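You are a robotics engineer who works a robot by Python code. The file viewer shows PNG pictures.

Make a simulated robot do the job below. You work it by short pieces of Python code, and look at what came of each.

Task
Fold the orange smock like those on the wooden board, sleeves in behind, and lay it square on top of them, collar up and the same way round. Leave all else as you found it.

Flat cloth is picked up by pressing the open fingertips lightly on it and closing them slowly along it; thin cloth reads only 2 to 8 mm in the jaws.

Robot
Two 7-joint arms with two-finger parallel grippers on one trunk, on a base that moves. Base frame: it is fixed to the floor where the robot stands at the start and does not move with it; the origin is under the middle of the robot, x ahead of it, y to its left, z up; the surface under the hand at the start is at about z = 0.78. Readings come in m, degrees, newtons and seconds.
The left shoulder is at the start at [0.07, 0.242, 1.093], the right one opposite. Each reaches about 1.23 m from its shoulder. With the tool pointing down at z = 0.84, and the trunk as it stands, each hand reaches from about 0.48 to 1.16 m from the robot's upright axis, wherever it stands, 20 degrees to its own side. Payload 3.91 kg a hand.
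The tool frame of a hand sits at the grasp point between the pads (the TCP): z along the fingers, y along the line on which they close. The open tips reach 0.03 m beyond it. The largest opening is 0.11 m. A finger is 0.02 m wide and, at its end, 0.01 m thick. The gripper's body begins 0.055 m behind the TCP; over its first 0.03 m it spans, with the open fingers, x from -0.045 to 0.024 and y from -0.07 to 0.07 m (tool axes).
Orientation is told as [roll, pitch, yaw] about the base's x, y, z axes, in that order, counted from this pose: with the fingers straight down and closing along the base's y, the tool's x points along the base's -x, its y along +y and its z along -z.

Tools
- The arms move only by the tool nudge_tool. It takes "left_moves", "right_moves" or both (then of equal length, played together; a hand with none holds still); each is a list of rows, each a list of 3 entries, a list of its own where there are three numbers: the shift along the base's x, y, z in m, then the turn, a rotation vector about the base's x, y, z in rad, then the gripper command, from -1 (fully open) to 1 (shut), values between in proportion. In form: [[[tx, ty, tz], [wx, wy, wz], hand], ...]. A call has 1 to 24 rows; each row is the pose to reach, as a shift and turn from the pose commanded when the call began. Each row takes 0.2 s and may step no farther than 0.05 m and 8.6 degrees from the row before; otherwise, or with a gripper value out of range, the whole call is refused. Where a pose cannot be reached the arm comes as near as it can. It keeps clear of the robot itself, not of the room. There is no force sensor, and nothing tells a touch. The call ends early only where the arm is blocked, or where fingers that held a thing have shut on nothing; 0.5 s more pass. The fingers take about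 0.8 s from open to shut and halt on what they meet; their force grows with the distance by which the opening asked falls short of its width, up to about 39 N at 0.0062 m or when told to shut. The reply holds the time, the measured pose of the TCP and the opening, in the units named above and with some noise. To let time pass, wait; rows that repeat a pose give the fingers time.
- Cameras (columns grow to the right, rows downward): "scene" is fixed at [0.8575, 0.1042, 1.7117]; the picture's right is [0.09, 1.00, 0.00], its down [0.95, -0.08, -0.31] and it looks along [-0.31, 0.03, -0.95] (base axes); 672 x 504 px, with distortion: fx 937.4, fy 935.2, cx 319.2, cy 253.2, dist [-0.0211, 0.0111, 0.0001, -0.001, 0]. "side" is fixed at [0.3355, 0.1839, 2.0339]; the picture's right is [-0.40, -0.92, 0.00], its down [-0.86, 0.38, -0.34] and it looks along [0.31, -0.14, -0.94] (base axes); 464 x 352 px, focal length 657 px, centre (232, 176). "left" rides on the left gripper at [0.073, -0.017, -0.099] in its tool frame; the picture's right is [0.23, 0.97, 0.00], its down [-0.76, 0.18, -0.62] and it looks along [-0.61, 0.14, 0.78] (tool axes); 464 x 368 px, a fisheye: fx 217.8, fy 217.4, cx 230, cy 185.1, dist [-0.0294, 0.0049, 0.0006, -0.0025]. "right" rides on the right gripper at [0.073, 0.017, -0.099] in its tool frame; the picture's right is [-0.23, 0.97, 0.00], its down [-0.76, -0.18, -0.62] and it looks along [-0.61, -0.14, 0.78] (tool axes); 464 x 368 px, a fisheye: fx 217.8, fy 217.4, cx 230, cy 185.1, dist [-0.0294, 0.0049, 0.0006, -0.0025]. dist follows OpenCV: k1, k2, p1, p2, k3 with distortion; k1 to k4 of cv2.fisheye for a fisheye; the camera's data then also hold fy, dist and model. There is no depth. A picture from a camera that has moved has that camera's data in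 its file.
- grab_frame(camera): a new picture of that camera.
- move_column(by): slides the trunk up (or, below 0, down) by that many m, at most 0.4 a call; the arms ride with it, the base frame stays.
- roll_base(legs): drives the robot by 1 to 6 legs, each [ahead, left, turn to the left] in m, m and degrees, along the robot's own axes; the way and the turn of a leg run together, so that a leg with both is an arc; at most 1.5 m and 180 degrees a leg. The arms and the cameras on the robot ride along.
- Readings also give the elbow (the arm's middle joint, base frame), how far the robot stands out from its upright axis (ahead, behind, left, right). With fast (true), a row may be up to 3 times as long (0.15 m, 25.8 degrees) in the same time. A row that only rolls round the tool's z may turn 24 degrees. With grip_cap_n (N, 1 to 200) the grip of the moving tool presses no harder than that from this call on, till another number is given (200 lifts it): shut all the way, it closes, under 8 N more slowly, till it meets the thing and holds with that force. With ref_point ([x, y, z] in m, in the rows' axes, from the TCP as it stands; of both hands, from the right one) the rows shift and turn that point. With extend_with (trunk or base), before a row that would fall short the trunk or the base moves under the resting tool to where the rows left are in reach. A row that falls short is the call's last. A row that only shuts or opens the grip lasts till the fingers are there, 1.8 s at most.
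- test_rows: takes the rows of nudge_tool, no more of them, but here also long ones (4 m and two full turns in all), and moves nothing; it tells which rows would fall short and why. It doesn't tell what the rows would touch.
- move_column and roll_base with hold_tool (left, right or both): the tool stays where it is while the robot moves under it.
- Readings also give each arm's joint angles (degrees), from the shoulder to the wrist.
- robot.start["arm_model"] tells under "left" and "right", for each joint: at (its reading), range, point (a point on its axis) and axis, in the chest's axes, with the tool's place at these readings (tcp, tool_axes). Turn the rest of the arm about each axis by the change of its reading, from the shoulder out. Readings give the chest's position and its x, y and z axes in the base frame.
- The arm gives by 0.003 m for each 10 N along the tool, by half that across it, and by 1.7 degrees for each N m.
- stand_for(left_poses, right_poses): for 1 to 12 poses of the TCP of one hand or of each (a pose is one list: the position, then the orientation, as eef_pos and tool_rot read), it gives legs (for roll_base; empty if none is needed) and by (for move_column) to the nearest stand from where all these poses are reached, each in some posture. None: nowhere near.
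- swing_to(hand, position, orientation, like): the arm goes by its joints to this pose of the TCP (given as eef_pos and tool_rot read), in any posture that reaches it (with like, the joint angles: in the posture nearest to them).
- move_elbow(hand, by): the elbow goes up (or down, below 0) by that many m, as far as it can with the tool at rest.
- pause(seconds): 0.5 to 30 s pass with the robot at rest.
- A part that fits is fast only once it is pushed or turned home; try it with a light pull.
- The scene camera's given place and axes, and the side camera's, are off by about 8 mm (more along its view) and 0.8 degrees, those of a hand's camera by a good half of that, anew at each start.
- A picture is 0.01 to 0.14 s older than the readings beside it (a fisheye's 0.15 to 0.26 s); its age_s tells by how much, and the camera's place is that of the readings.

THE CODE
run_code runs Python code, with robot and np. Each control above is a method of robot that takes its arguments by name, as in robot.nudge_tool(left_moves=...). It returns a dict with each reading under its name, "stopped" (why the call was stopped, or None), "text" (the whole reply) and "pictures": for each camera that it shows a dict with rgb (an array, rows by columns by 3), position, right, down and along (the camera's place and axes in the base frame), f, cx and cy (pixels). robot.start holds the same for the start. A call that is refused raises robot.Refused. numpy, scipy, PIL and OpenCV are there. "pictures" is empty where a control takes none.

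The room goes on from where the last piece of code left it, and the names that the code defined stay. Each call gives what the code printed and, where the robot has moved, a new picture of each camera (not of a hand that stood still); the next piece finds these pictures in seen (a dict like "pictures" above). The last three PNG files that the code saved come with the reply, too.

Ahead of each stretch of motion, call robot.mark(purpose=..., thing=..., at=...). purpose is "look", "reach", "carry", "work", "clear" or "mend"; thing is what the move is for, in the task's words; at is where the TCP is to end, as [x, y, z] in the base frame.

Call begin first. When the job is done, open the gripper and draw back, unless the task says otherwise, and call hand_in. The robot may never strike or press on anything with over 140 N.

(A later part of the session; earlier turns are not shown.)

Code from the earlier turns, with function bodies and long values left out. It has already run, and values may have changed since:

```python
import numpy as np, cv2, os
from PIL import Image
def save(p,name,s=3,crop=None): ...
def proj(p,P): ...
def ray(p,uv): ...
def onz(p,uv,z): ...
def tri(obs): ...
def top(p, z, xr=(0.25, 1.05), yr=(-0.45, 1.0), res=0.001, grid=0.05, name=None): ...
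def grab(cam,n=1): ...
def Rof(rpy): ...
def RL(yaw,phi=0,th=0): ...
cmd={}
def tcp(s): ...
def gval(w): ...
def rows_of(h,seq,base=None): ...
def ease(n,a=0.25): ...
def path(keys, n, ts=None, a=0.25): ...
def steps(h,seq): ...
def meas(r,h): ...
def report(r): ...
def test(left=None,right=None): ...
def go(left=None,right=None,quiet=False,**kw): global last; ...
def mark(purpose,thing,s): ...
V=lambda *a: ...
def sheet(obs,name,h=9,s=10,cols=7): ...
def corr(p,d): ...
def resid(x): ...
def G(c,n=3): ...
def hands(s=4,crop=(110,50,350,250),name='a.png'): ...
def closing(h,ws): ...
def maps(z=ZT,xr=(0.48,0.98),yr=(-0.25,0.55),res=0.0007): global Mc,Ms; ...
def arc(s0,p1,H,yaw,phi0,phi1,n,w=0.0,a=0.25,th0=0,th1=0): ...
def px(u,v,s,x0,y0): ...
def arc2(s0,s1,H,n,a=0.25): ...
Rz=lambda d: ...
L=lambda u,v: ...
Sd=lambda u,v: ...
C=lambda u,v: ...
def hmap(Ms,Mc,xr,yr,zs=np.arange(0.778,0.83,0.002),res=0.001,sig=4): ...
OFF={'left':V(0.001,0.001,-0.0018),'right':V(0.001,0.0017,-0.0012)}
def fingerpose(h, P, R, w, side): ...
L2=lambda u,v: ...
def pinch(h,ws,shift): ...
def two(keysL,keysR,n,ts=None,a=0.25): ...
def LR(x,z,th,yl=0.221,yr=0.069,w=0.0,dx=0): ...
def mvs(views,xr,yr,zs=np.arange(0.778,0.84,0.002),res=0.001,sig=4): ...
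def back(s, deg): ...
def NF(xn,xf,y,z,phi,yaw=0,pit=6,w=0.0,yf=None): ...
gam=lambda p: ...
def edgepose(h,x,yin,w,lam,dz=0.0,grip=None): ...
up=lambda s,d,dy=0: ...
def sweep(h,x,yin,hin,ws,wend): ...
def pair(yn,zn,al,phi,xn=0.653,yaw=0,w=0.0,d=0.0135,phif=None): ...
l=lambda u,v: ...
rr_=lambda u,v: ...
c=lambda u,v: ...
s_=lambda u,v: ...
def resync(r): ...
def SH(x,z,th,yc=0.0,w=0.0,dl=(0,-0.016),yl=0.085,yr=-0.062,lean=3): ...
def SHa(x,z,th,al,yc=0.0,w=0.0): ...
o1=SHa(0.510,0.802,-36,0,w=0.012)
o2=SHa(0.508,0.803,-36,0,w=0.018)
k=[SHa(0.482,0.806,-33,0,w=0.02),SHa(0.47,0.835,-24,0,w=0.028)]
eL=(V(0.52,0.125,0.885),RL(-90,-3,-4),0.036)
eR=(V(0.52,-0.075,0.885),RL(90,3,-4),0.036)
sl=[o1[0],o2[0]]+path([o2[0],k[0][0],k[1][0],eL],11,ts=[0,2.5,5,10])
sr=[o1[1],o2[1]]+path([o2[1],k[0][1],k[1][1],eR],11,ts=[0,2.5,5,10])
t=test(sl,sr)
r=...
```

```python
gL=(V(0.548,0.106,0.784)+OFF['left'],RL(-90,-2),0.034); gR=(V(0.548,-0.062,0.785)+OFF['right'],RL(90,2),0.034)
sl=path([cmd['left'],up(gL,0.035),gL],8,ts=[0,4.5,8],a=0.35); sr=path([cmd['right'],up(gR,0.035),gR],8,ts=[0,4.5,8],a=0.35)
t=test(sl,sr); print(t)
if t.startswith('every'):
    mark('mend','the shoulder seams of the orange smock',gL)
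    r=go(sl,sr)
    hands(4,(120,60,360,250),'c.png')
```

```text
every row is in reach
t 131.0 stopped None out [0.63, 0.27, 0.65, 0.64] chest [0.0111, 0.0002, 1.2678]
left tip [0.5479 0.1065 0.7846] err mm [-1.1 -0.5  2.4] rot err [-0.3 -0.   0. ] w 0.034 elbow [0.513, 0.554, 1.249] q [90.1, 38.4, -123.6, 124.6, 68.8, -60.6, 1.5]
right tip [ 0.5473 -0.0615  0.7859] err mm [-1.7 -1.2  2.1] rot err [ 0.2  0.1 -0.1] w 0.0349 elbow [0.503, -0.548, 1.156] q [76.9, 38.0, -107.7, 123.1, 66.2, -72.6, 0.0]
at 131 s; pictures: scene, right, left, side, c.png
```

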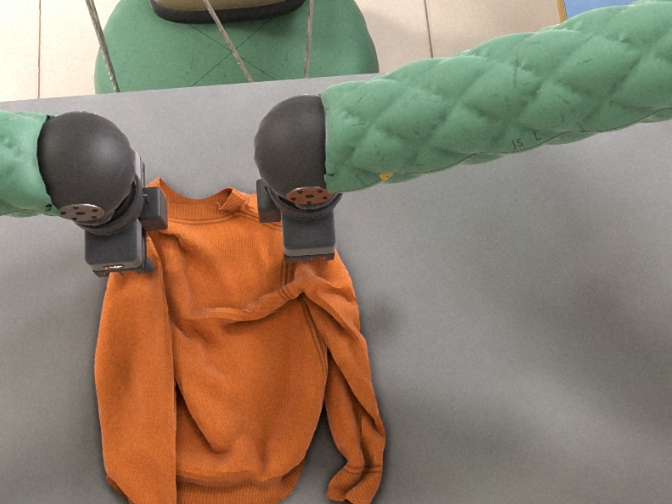

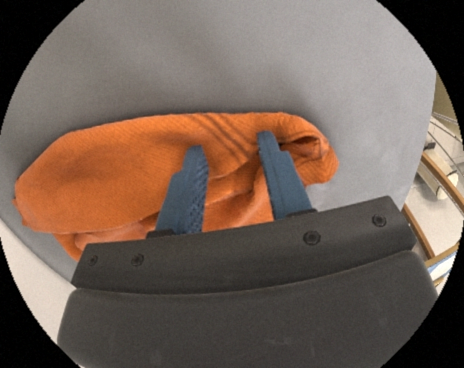

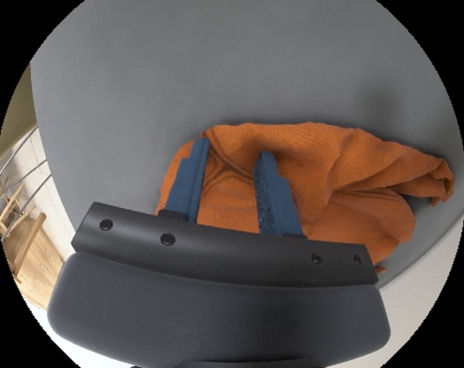

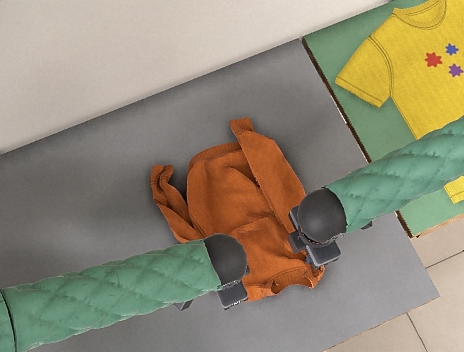

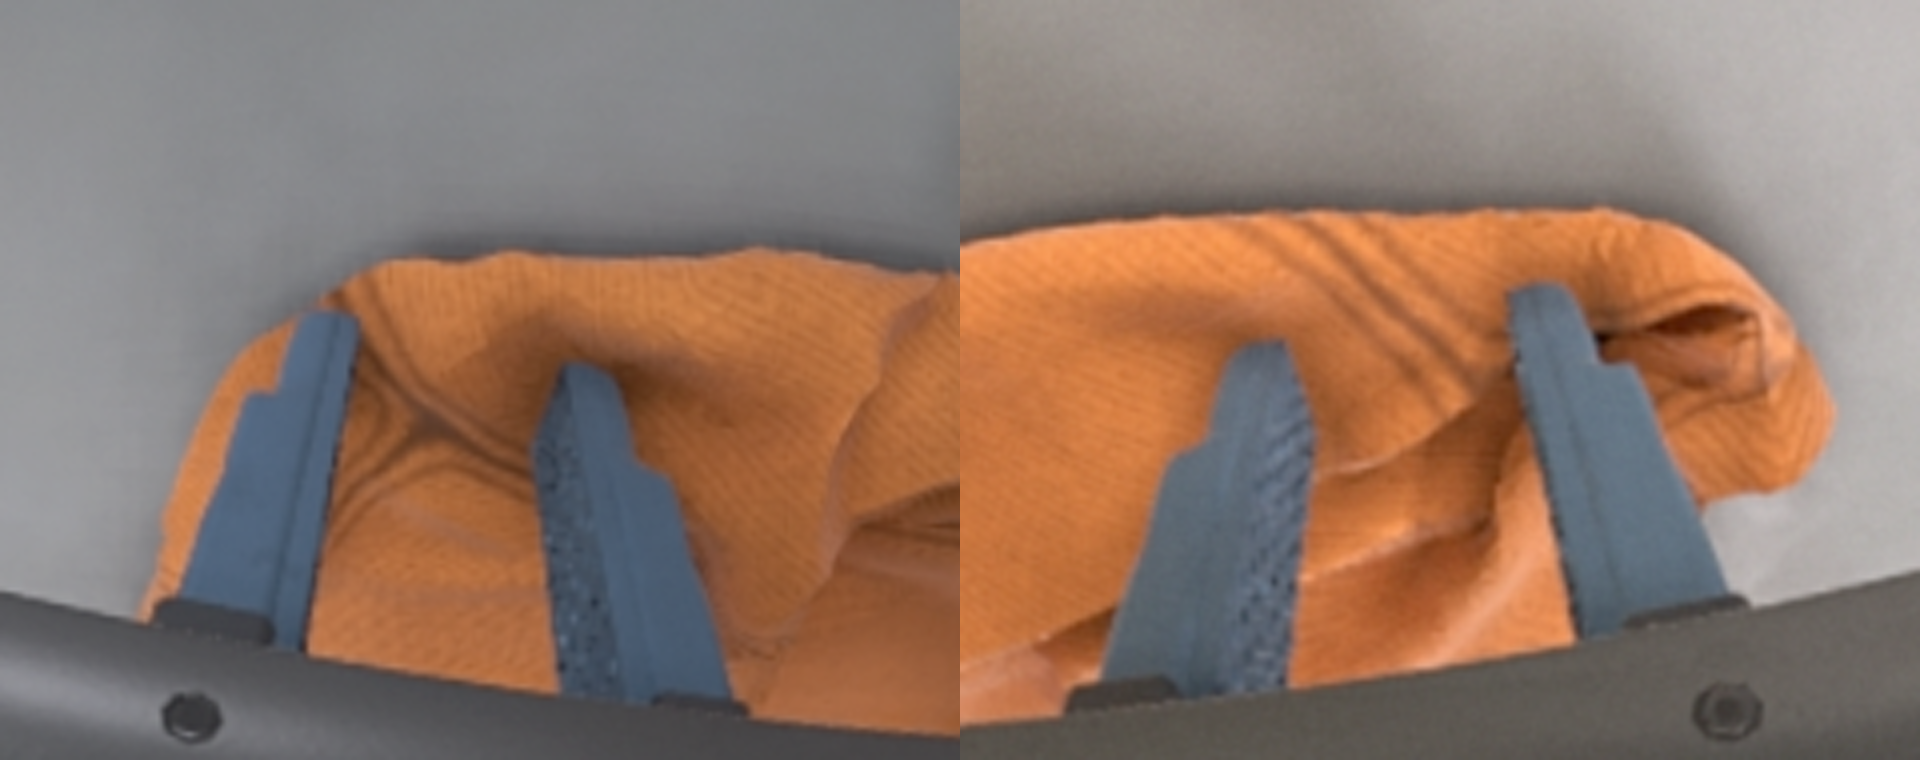

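```python
ws=[0.034,0.030,0.025,0.020,0.016,0.012,0.006,0.0]
def close_at(h,dz,shift,ws):
    T,R,_=cmd[h]; return [(T+V(0,0,dz)+shift*(ws[0]-w)/ws[0],R,w) for w in ws]
sl=close_at('left',-0.0028,V(-0.004,0,0),ws); sr=close_at('right',-0.0018,V(-0.004,0,0),ws)
mark('mend','the shoulder seams of the orange smock',sl[-1])
r=go(sl,sr)
hands(4,(120,60,360,250),'b.png')
if min(r['left_grip_width'],r['right_grip_width'])>0.0012:
    kl=[(V(0.55,0.125,0.84),RL(-90,-2),0),(V(0.58,0.165,0.93),RL(-90,-2),0)]
    kr=[(V(0.545,-0.072,0.84),RL(65,2),0),(V(0.58,-0.095,0.93),RL(15,2),0)]
    sl,sr=two(kl,kr,13,ts=[0,1,2.6],a=0.3)
    t=test(sl,sr); print(t,steps('right',sr))
    if t.startswith('every'):
        mark('mend','the orange smock, to spread it',sl[-1])
        r=go(sl,sr)
        hands(3,(80,20,400,280),'c.png')
```

```text
t 134.4 stopped None out [0.63, 0.27, 0.65, 0.64] chest [0.0112, 0.0002, 1.2678]
left tip [0.5453 0.1066 0.7837] err mm [ 0.3 -0.4  4.3] rot err [-0.2 -0.2  0.3] w 0.0028 elbow [0.513, 0.555, 1.247] q [89.9, 38.5, -123.5, 124.9, 68.2, -60.9, 2.2]
right tip [ 0.545  -0.0615  0.7852] err mm [-0.  -1.2  3.2] rot err [ 0.2  0.1 -0.3] w 0.0031 elbow [0.503, -0.548, 1.155] q [76.7, 38.1, -107.7, 123.3, 65.9, -72.7, 0.4]
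every row is in reach (np.float64(0.0165), np.float64(8.14))
t 137.6 stopped None out [0.63, 0.27, 0.72, 0.67] chest [0.0113, 0.0006, 1.2672]
left tip [0.5781 0.1637 0.9323] err mm [-1.9 -1.3  2.3] rot err [-0.3  0.1 -0.2] w 0.0028 elbow [0.449, 0.624, 1.338] q [103.2, 48.1, -119.5, 129.1, 84.4, -67.0, -10.5]
right tip [ 0.5788 -0.0948  0.9324] err mm [-1.2  0.2  2.4] rot err [ 0.1  0.2 -0.2] w 0.0029 elbow [0.477, -0.594, 1.199] q [80.8, 44.3, -93.6, 127.3, 78.6, -83.9, 68.7]
at 138 s; pictures: scene, right, left, side, b.png, c.png
```

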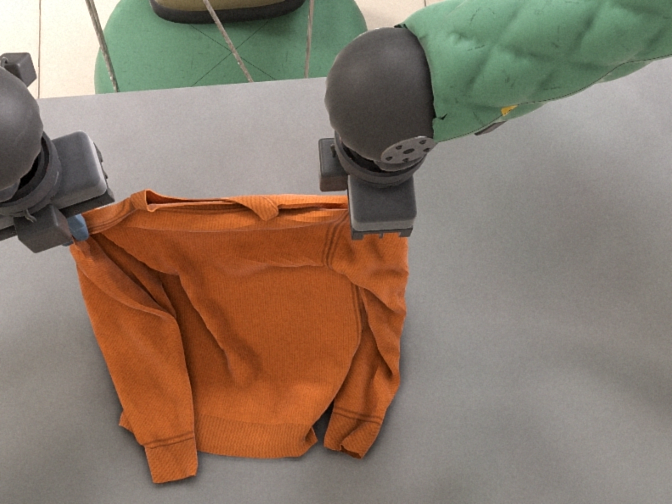

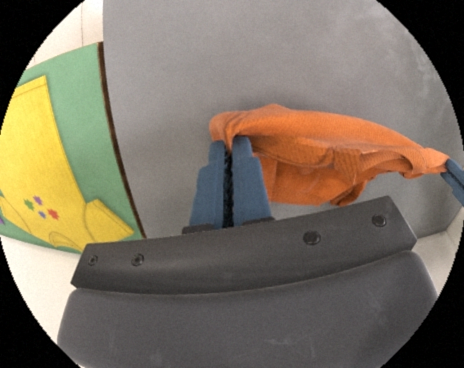

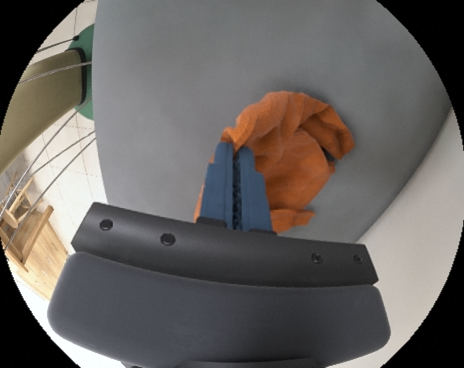

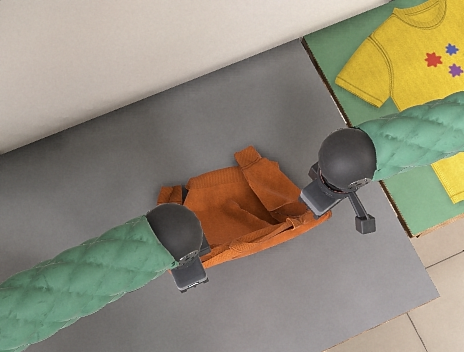

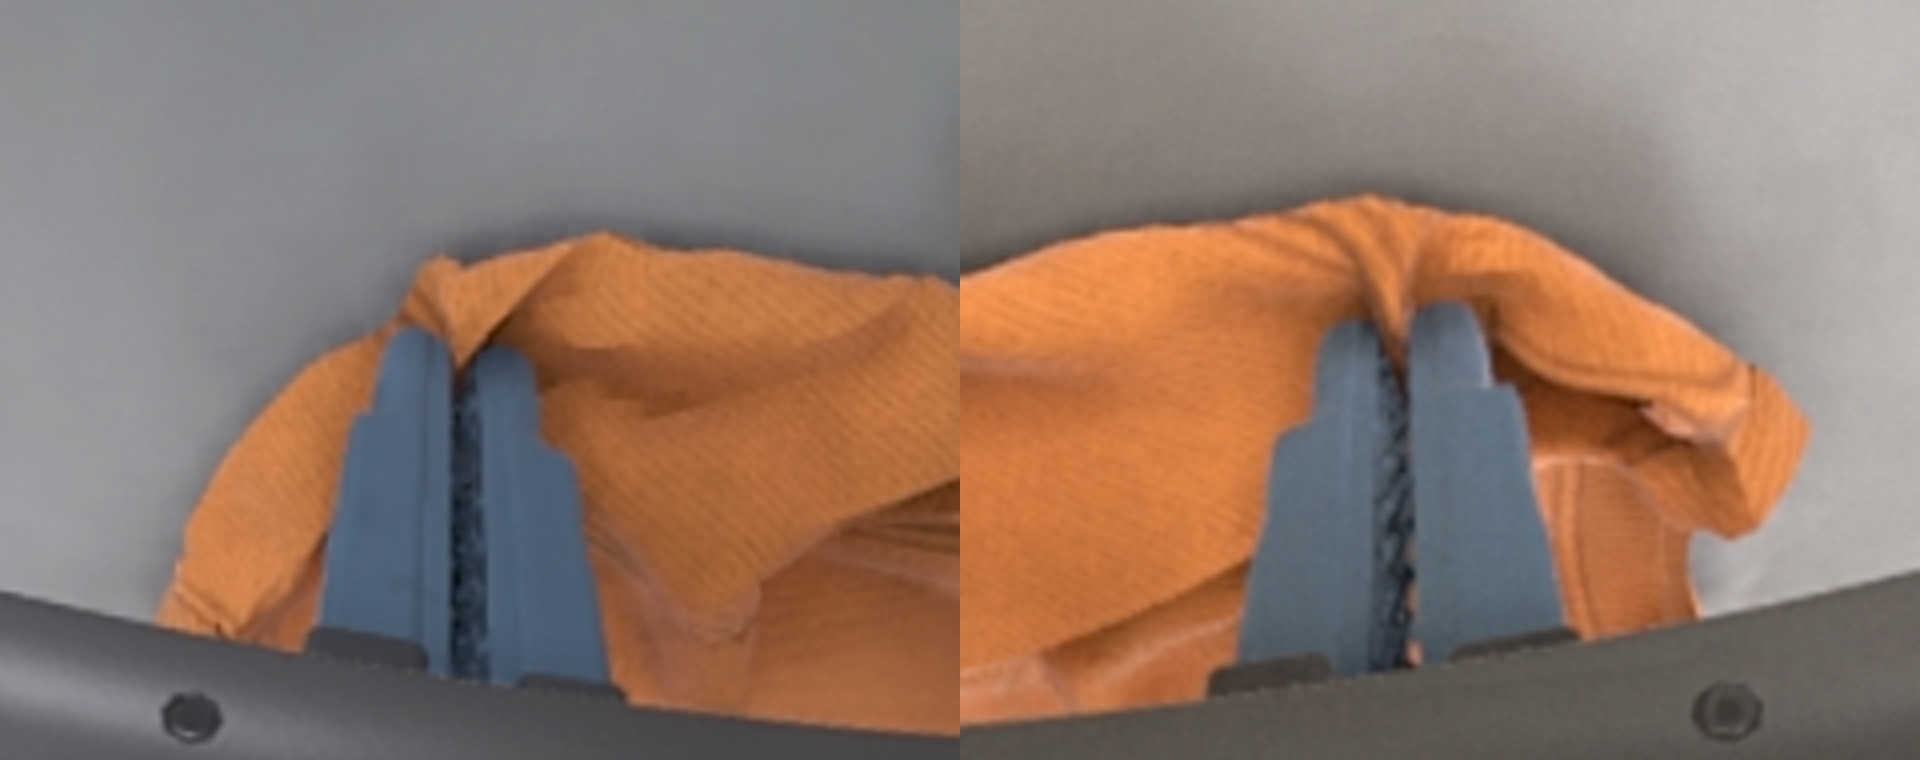

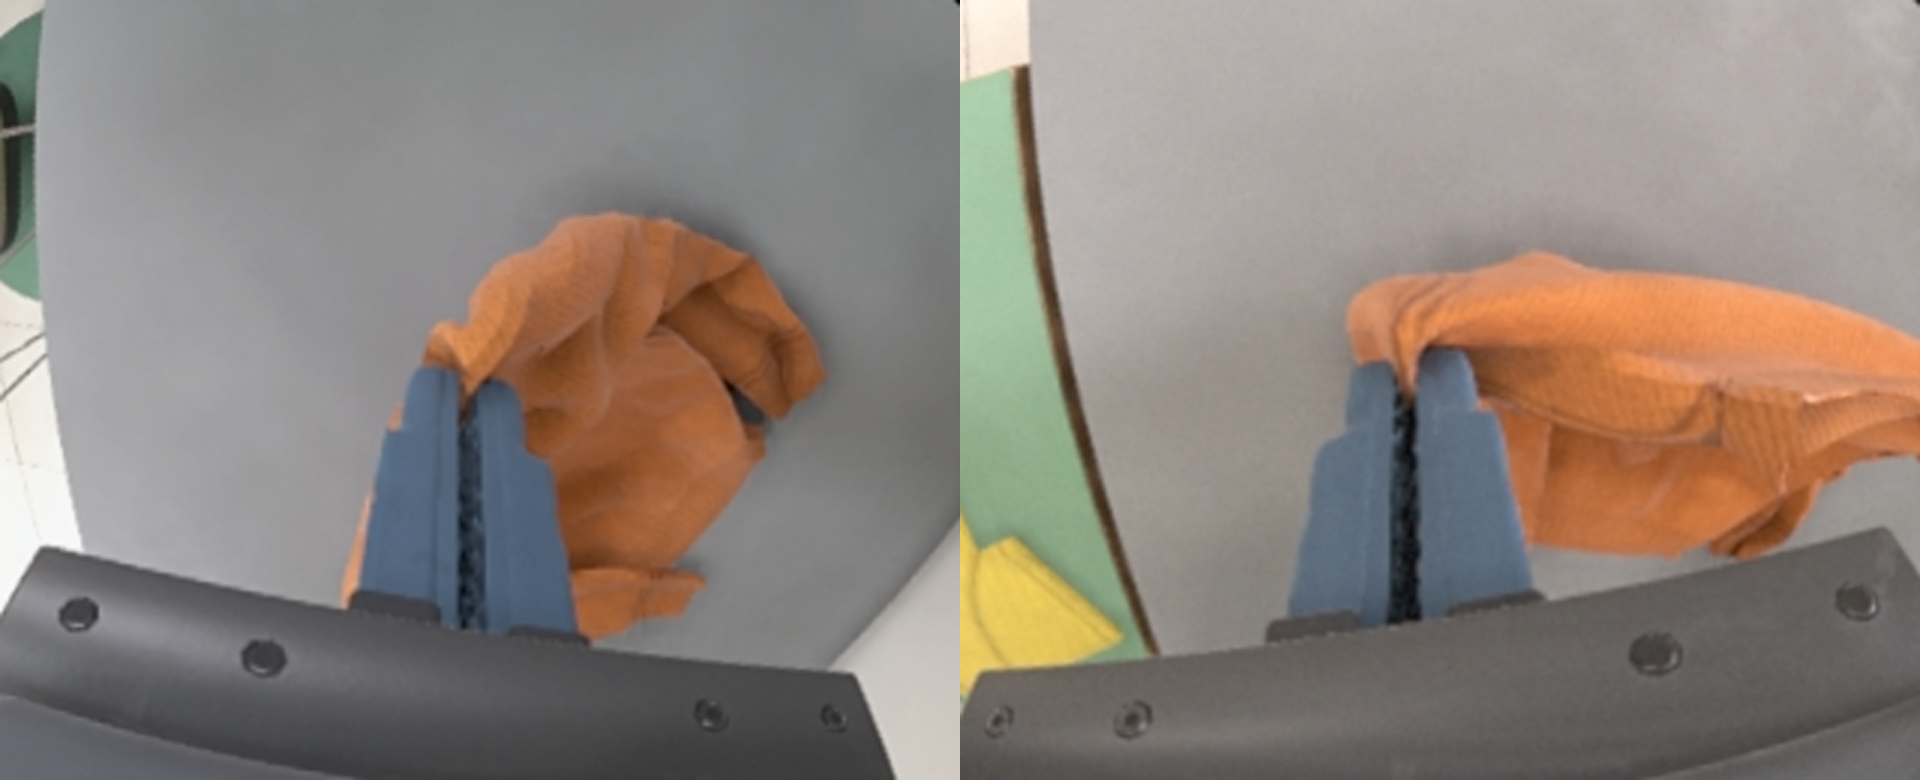

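```python
s=G('side',4); c=G('scene',3)
Image.fromarray(cv2.resize(s['rgb'],None,fx=2.4,fy=2.4,interpolation=cv2.INTER_CUBIC)).save('a.png')
Image.fromarray(cv2.resize(c['rgb'],None,fx=1.7,fy=1.7,interpolation=cv2.INTER_CUBIC)).save('b.png')
hands(2,(0,0,464,368),'c.png')
```

```text
at 138 s; pictures: a.png, b.png, c.png
```

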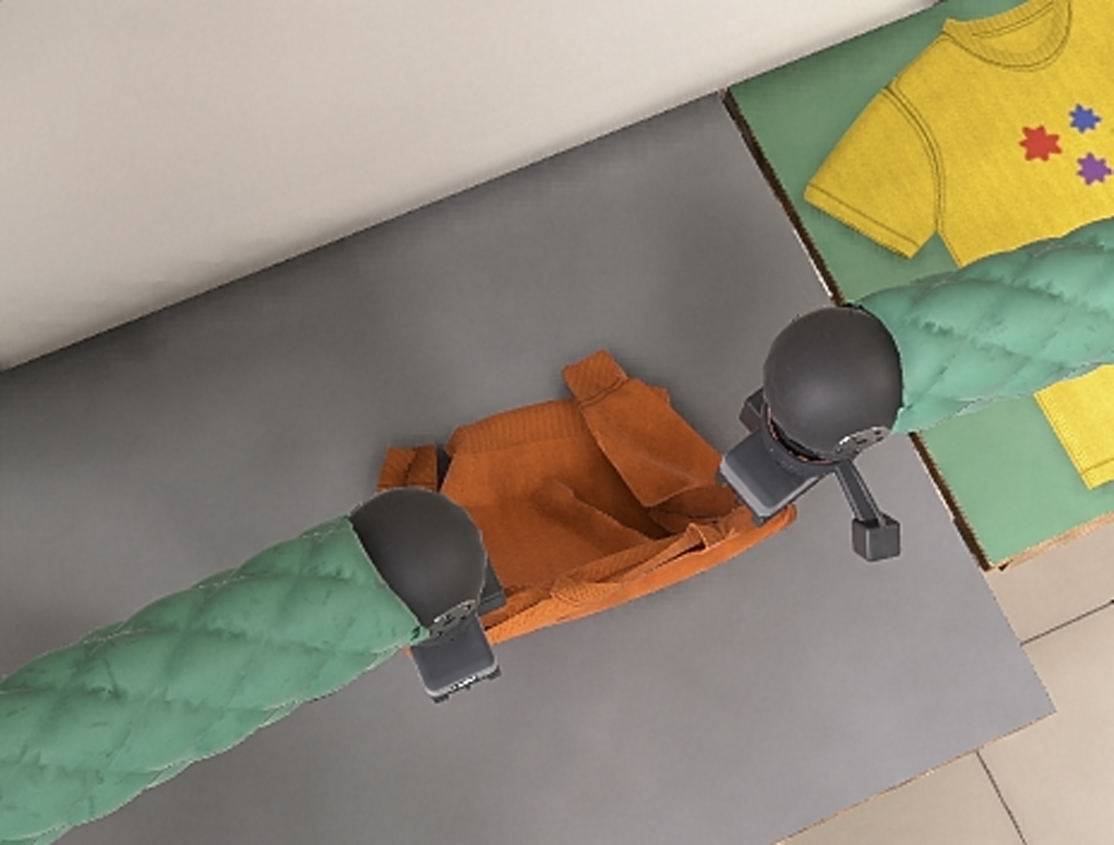

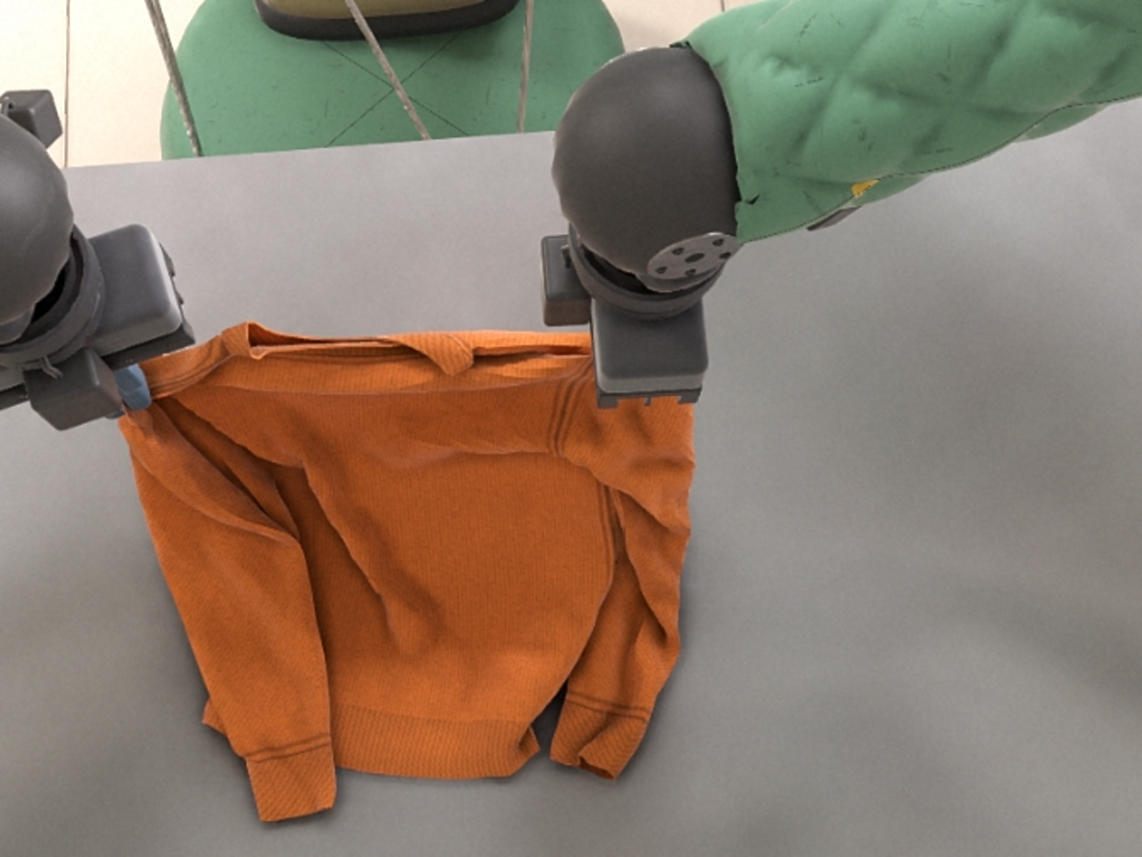

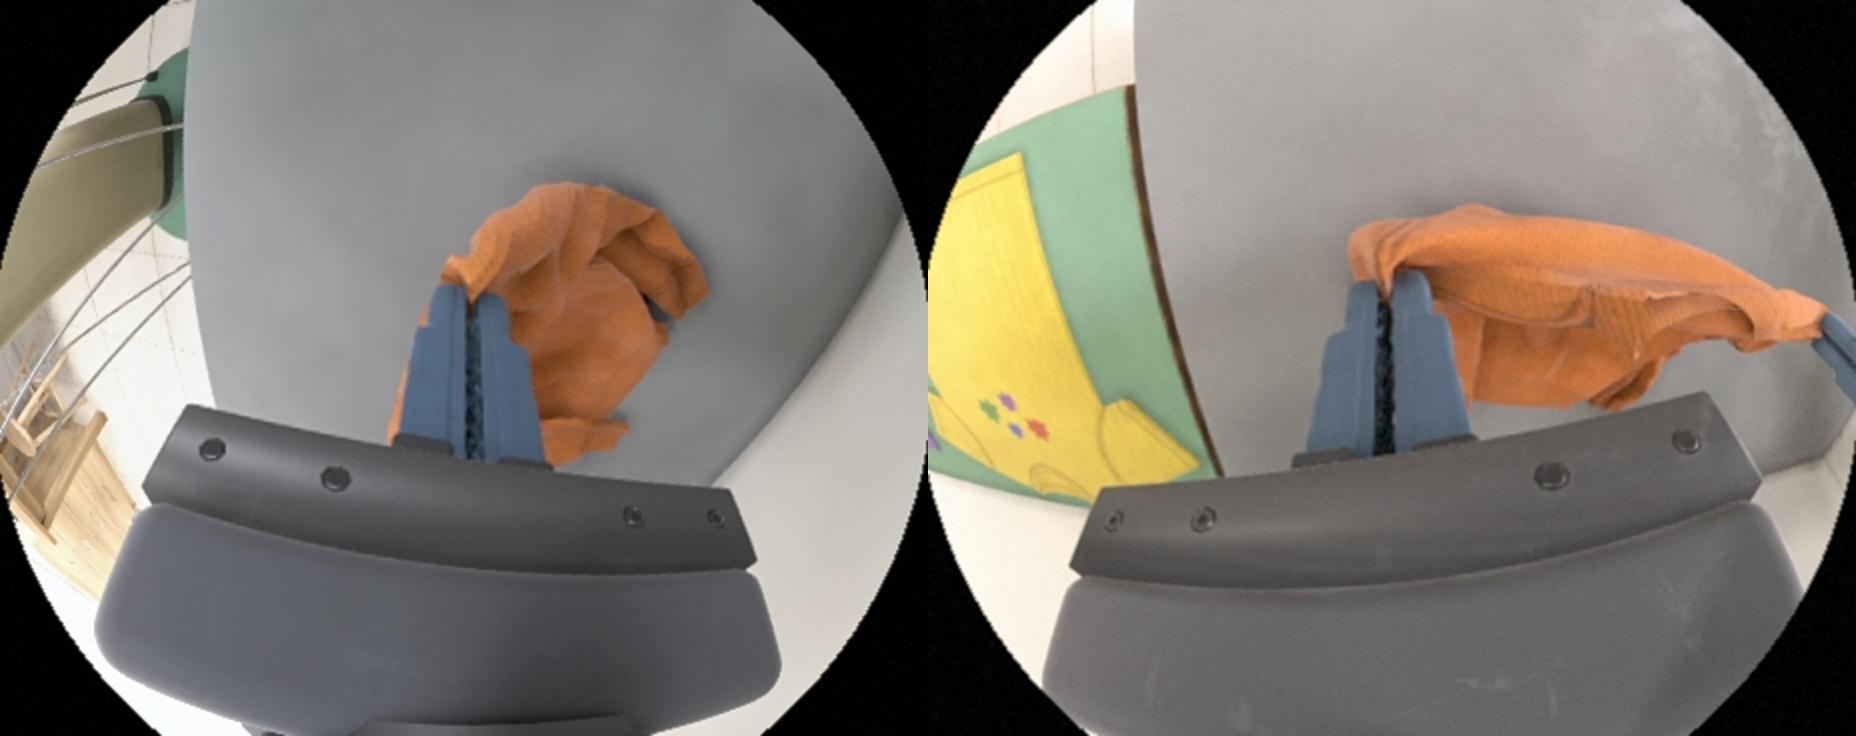

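```python
YC=0.09
hL=(V(0.83,YC+0.131,1.16),RL(-90,-2),0.0); hR=(V(0.83,YC-0.131,1.16),RL(5,2),0.0)
mL=(V(0.64,0.18,1.06),RL(-90,-2),0.0); mR=(V(0.64,0.18-0.261,1.06),RL(10,2),0.0)
L,R=two([mL,hL],[mR,hR],14)
print(steps('left',L),steps('right',R))
print(test(L,R))
```

```text
(np.float64(0.0347), np.float64(0.0)) (np.float64(0.0347), np.float64(1.12))
every row is in reach
at 138 s; pictures: scene, side
```

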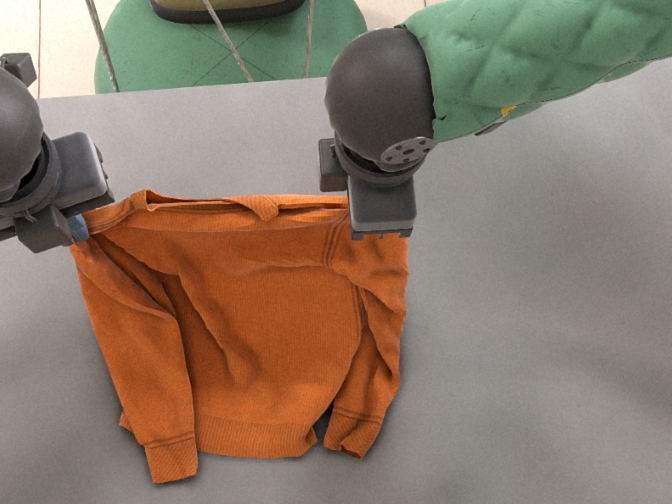

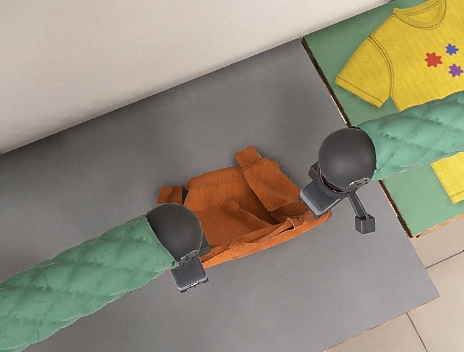

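```python
mark('mend','orange smock',hL)
r=go(L,R)
s=G('side',4); c=G('scene',3)
Image.fromarray(cv2.resize(s['rgb'],None,fx=2.4,fy=2.4,interpolation=cv2.INTER_CUBIC)).save('a.png')
Image.fromarray(cv2.resize(c['rgb'],None,fx=1.7,fy=1.7,interpolation=cv2.INTER_CUBIC)).save('b.png')
hands(2,(0,0,464,368),'c.png')
```

```text
t 141.2 stopped None out [0.89, 0.27, 0.68, 0.56] chest [0.0146, 0.0017, 1.268]
left tip [0.8287 0.2207 1.1613] err mm [-1.3 -0.3  1.3] rot err [-0.3  0.2 -0.2] w 0.0028 elbow [0.462, 0.583, 1.424] q [113.3, 42.6, -109.7, 95.7, 107.7, -83.0, -40.9]
right tip [ 0.8292 -0.0398  1.1613] err mm [-0.8  1.2  1.3] rot err [ 0.   0.1 -0.1] w 0.0029 elbow [0.558, -0.473, 1.314] q [94.8, 29.1, -83.6, 91.7, 94.9, -96.5, 58.4]
at 142 s; pictures: scene, right, left, side, a.png, b.png, c.png
```

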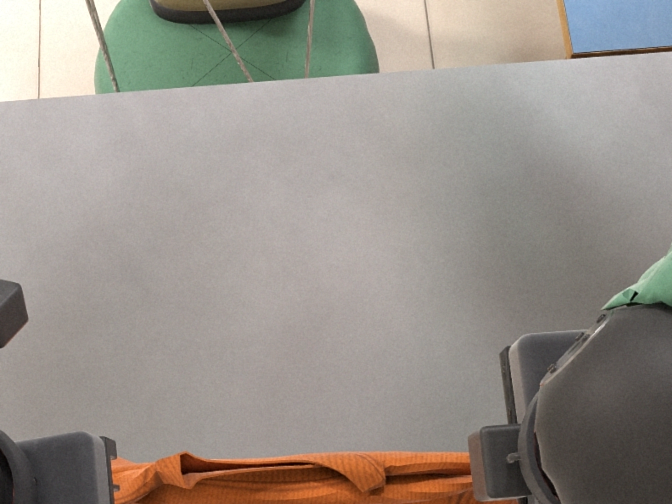

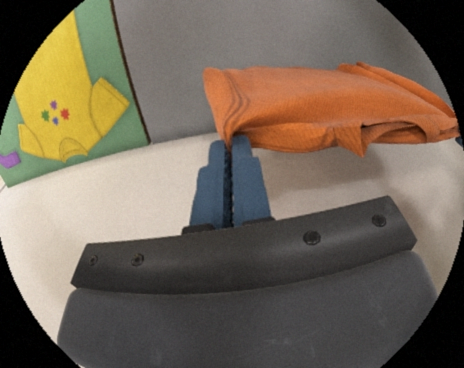

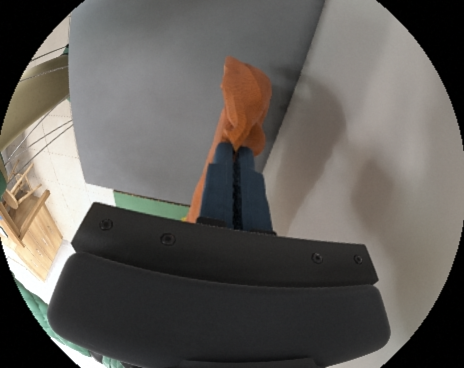

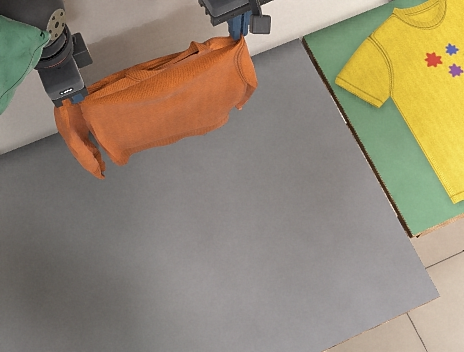

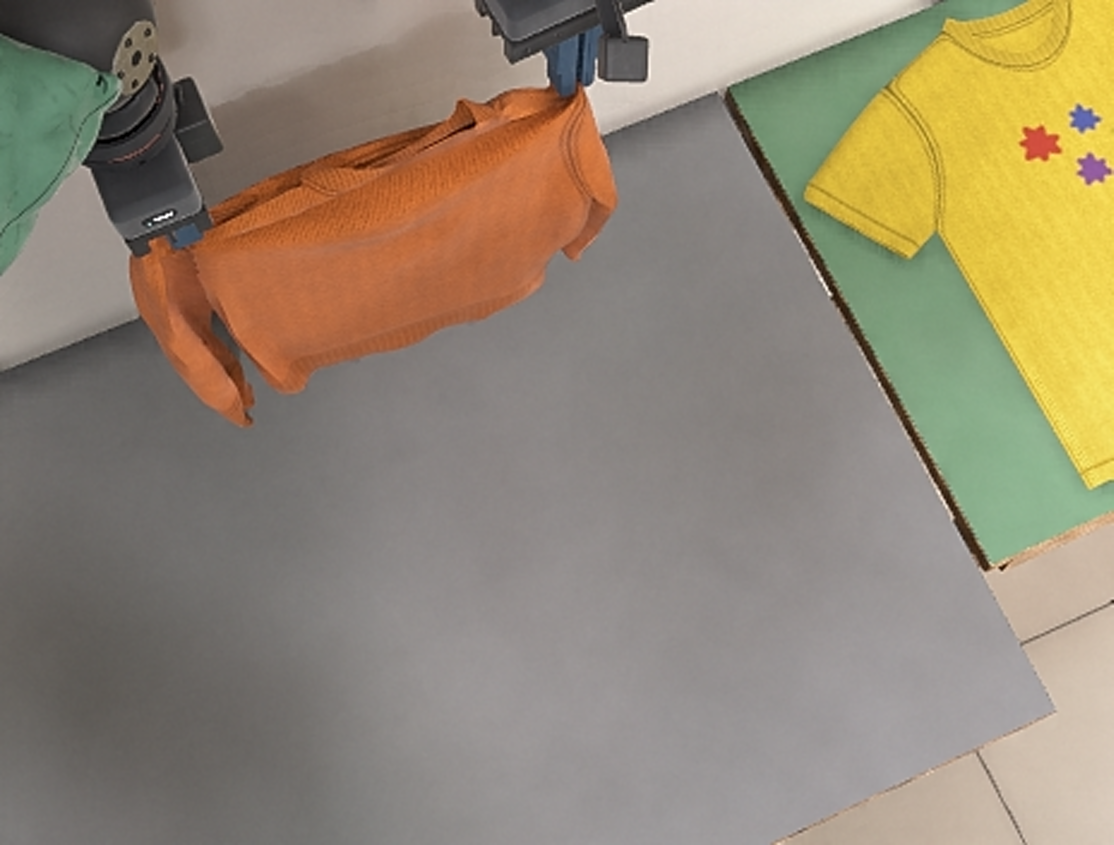

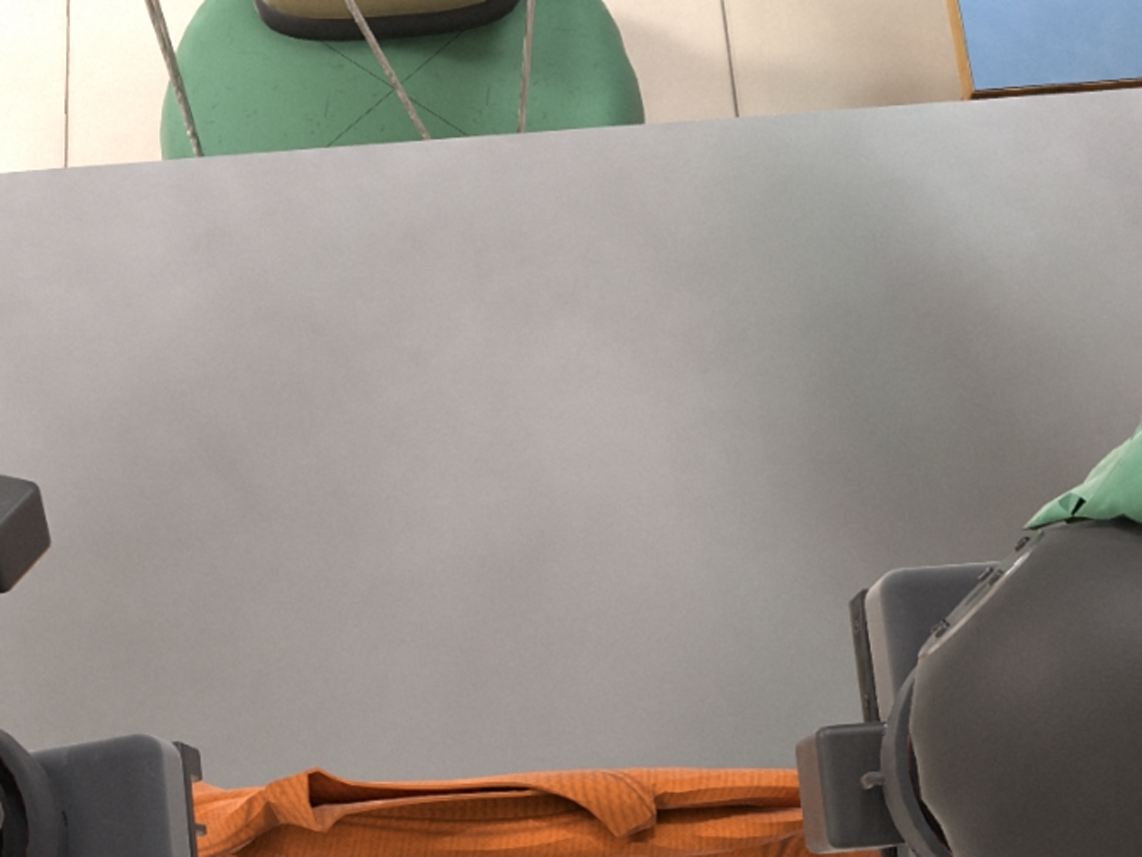

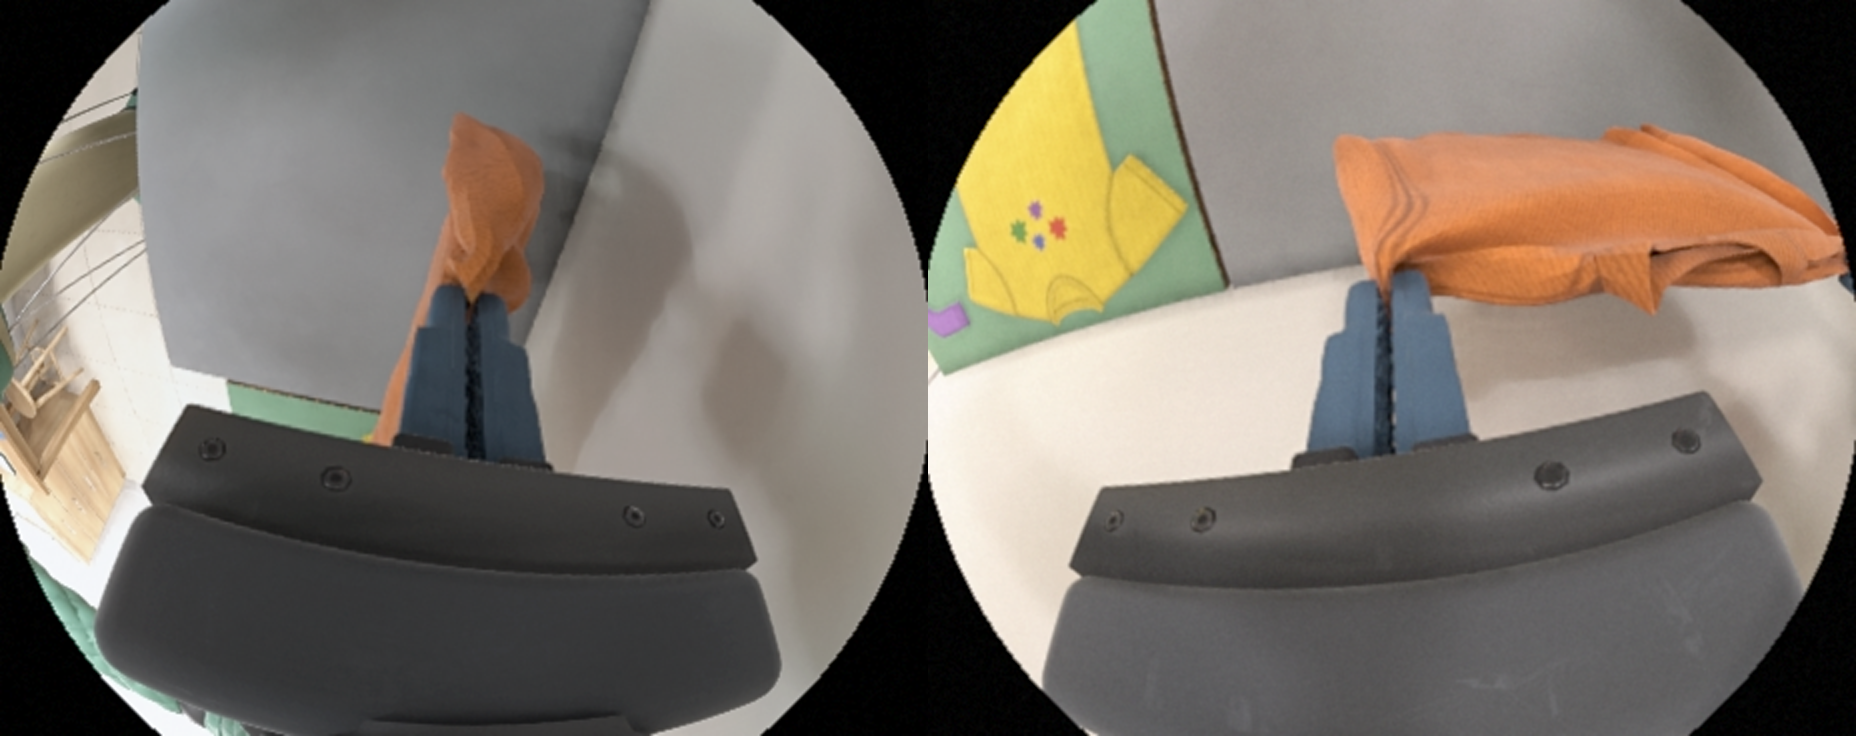

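```python
def onx(p,uv,x):
    a=np.array(onz(p,uv,0.7)).ravel(); b=np.array(onz(p,uv,1.2)).ravel(); t=(x-a[0])/(b[0]-a[0]); return a+t*(b-a)
for nm,uv in dict(hemL=(290,390),hemM=(420,342),hemR=(540,288),cuffL=(247,425),cuffR=(575,258)).items():
    print(nm,onx(s,np.array(uv)/2.4,0.825).round(3))
pr=grab('right',3)
Image.fromarray(cv2.resize(pr['rgb'][40:190,180:464],None,fx=5,fy=5,interpolation=cv2.INTER_CUBIC)).save('a.png')
Image.fromarray(cv2.resize(s['rgb'][20:200,40:280],None,fx=6,fy=6,interpolation=cv2.INTER_CUBIC)).save('b.png')
print(tri([(s,np.array((290,390))/2.4),(pr,(343,66))]), tri([(s,np.array((247,425))/2.4),(pr,(360,63))]))
```

```text
hemL [0.825 0.2   0.871]
hemM [0.825 0.09  0.862]
hemR [ 0.825 -0.015  0.871]
cuffL [0.825 0.243 0.838]
cuffR [ 0.825 -0.046  0.901]
(array([0.81488067, 0.19871319, 0.88926673]), [array([1. , 0.9]), array([0.6, 1.1])]) (array([0.80363321, 0.24013665, 0.88943686]), [array([0.1, 0.1]), array([0. , 0.1])])
at 144 s; pictures: a.png, b.png
```

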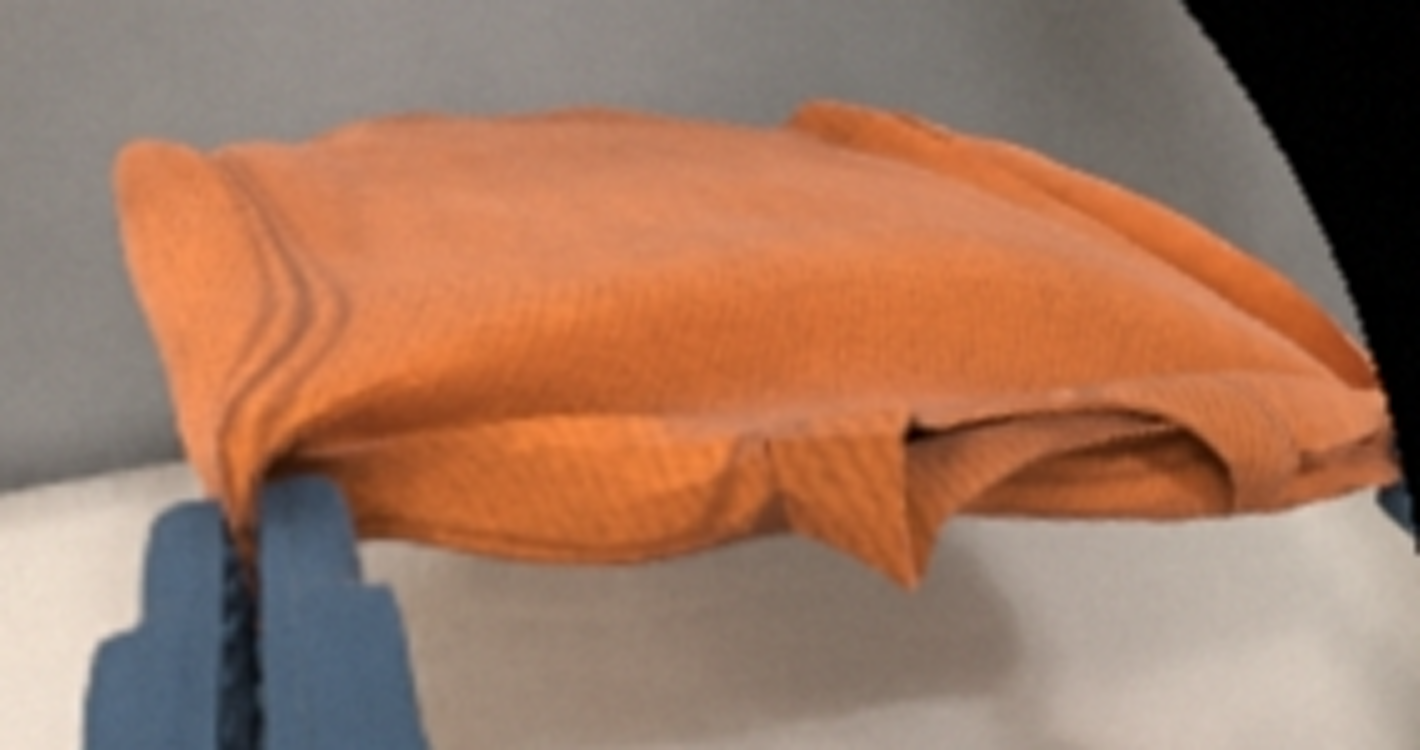

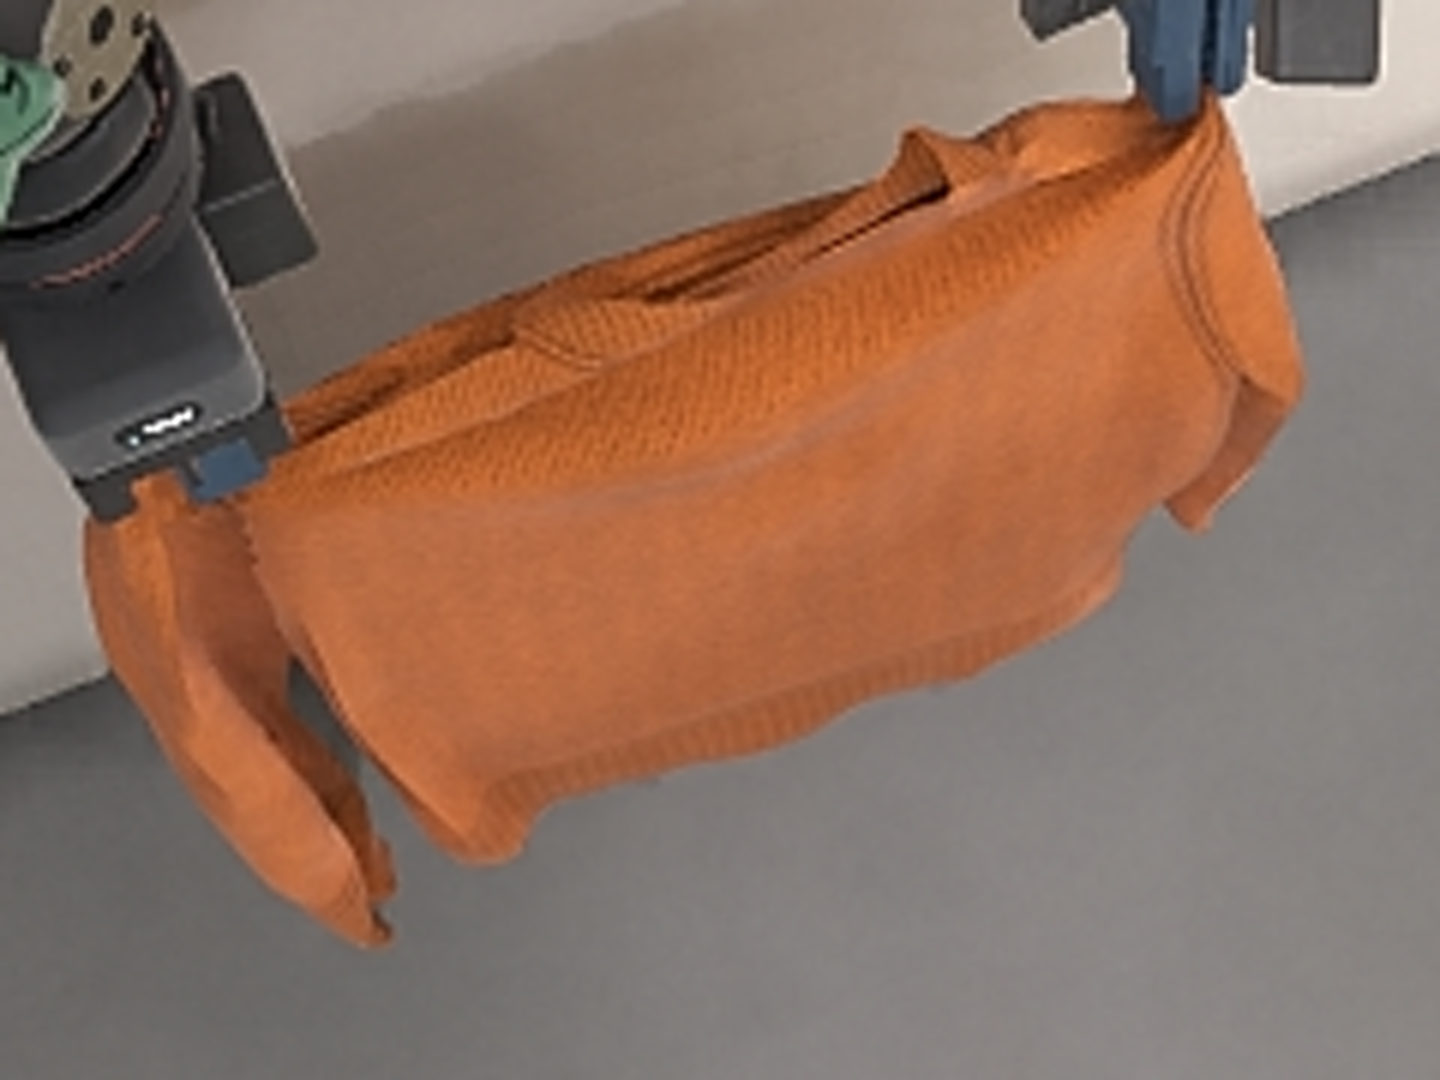

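```python
def SS(x,yc,z,th,yr=5,sep=0.263):
    return (V(x,yc+sep/2,z),RL(-90,-2,th),0.0),(V(x,yc-sep/2,z),RL(yr,2,th),0.0)
K=[SS(0.86,0.135,1.125,0),SS(0.80,0.125,1.075,-4),SS(0.70,0.09,1.00,-12),SS(0.58,0.075,0.895,-22),SS(0.465,0.075,0.795,-30)]
L,R=two([k[0] for k in K],[k[1] for k in K],24,a=0.15)
print(steps('left',L),steps('right',R))
print(test(L,R))
```

```text
(np.float64(0.0336), np.float64(1.72)) (np.float64(0.0336), np.float64(1.72))
every row is in reach
at 144 s; pictures: scene, side
```

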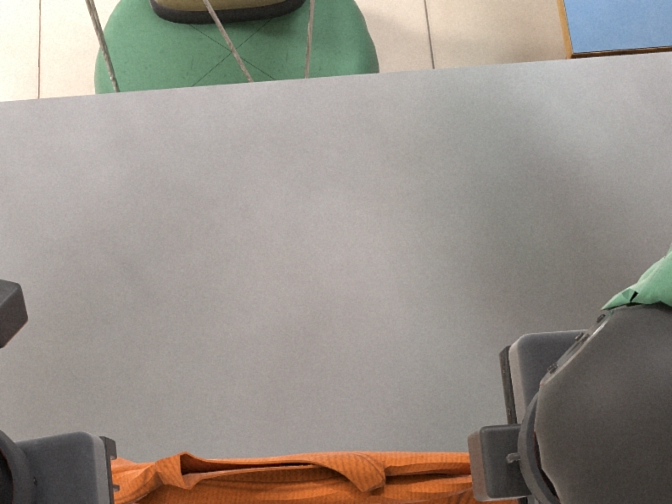

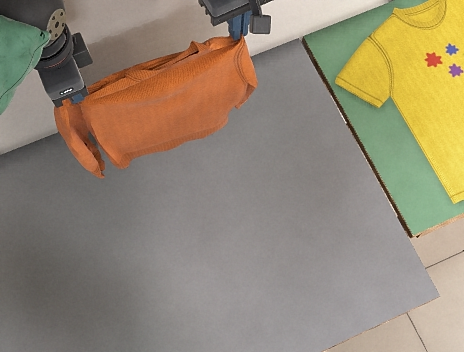

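```python
mark('mend','orange smock',K[-1][0])
L,R=two([k[0] for k in K[:3]],[k[1] for k in K[:3]],13,a=0.2)
print(steps('left',L))
r=go(L,R)
def look(sc=(1.7,2.4)):
    global s,c
    s=G('side',4); c=G('scene',3)
    Image.fromarray(cv2.resize(s['rgb'],None,fx=2.4,fy=2.4,interpolation=cv2.INTER_CUBIC)).save('a.png')
    Image.fromarray(cv2.resize(c['rgb'],None,fx=1.7,fy=1.7,interpolation=cv2.INTER_CUBIC)).save('b.png')
    hands(2,(0,0,464,368),'c.png')
look()
```

```text
(np.float64(0.0303), np.float64(1.53))
t 147.4 stopped None out [0.74, 0.27, 0.74, 0.61] chest [0.0123, 0.0016, 1.2672]
left tip [0.6995 0.2209 1.0024] err mm [-0.5 -0.6  2.4] rot err [-0.3 -0.1 -0.2] w 0.0028 elbow [0.413, 0.652, 1.362] q [108.1, 52.6, -117.0, 121.6, 81.4, -66.9, -20.4]
right tip [ 0.6989 -0.04    1.0013] err mm [-1.1  1.5  1.3] rot err [ 0.4  0.5 -0.2] w 0.0029 elbow [0.524, -0.537, 1.241] q [86.7, 36.8, -91.3, 117.3, 74.5, -83.9, 76.4]
at 148 s; pictures: scene, right, left, side, a.png, b.png, c.png
```

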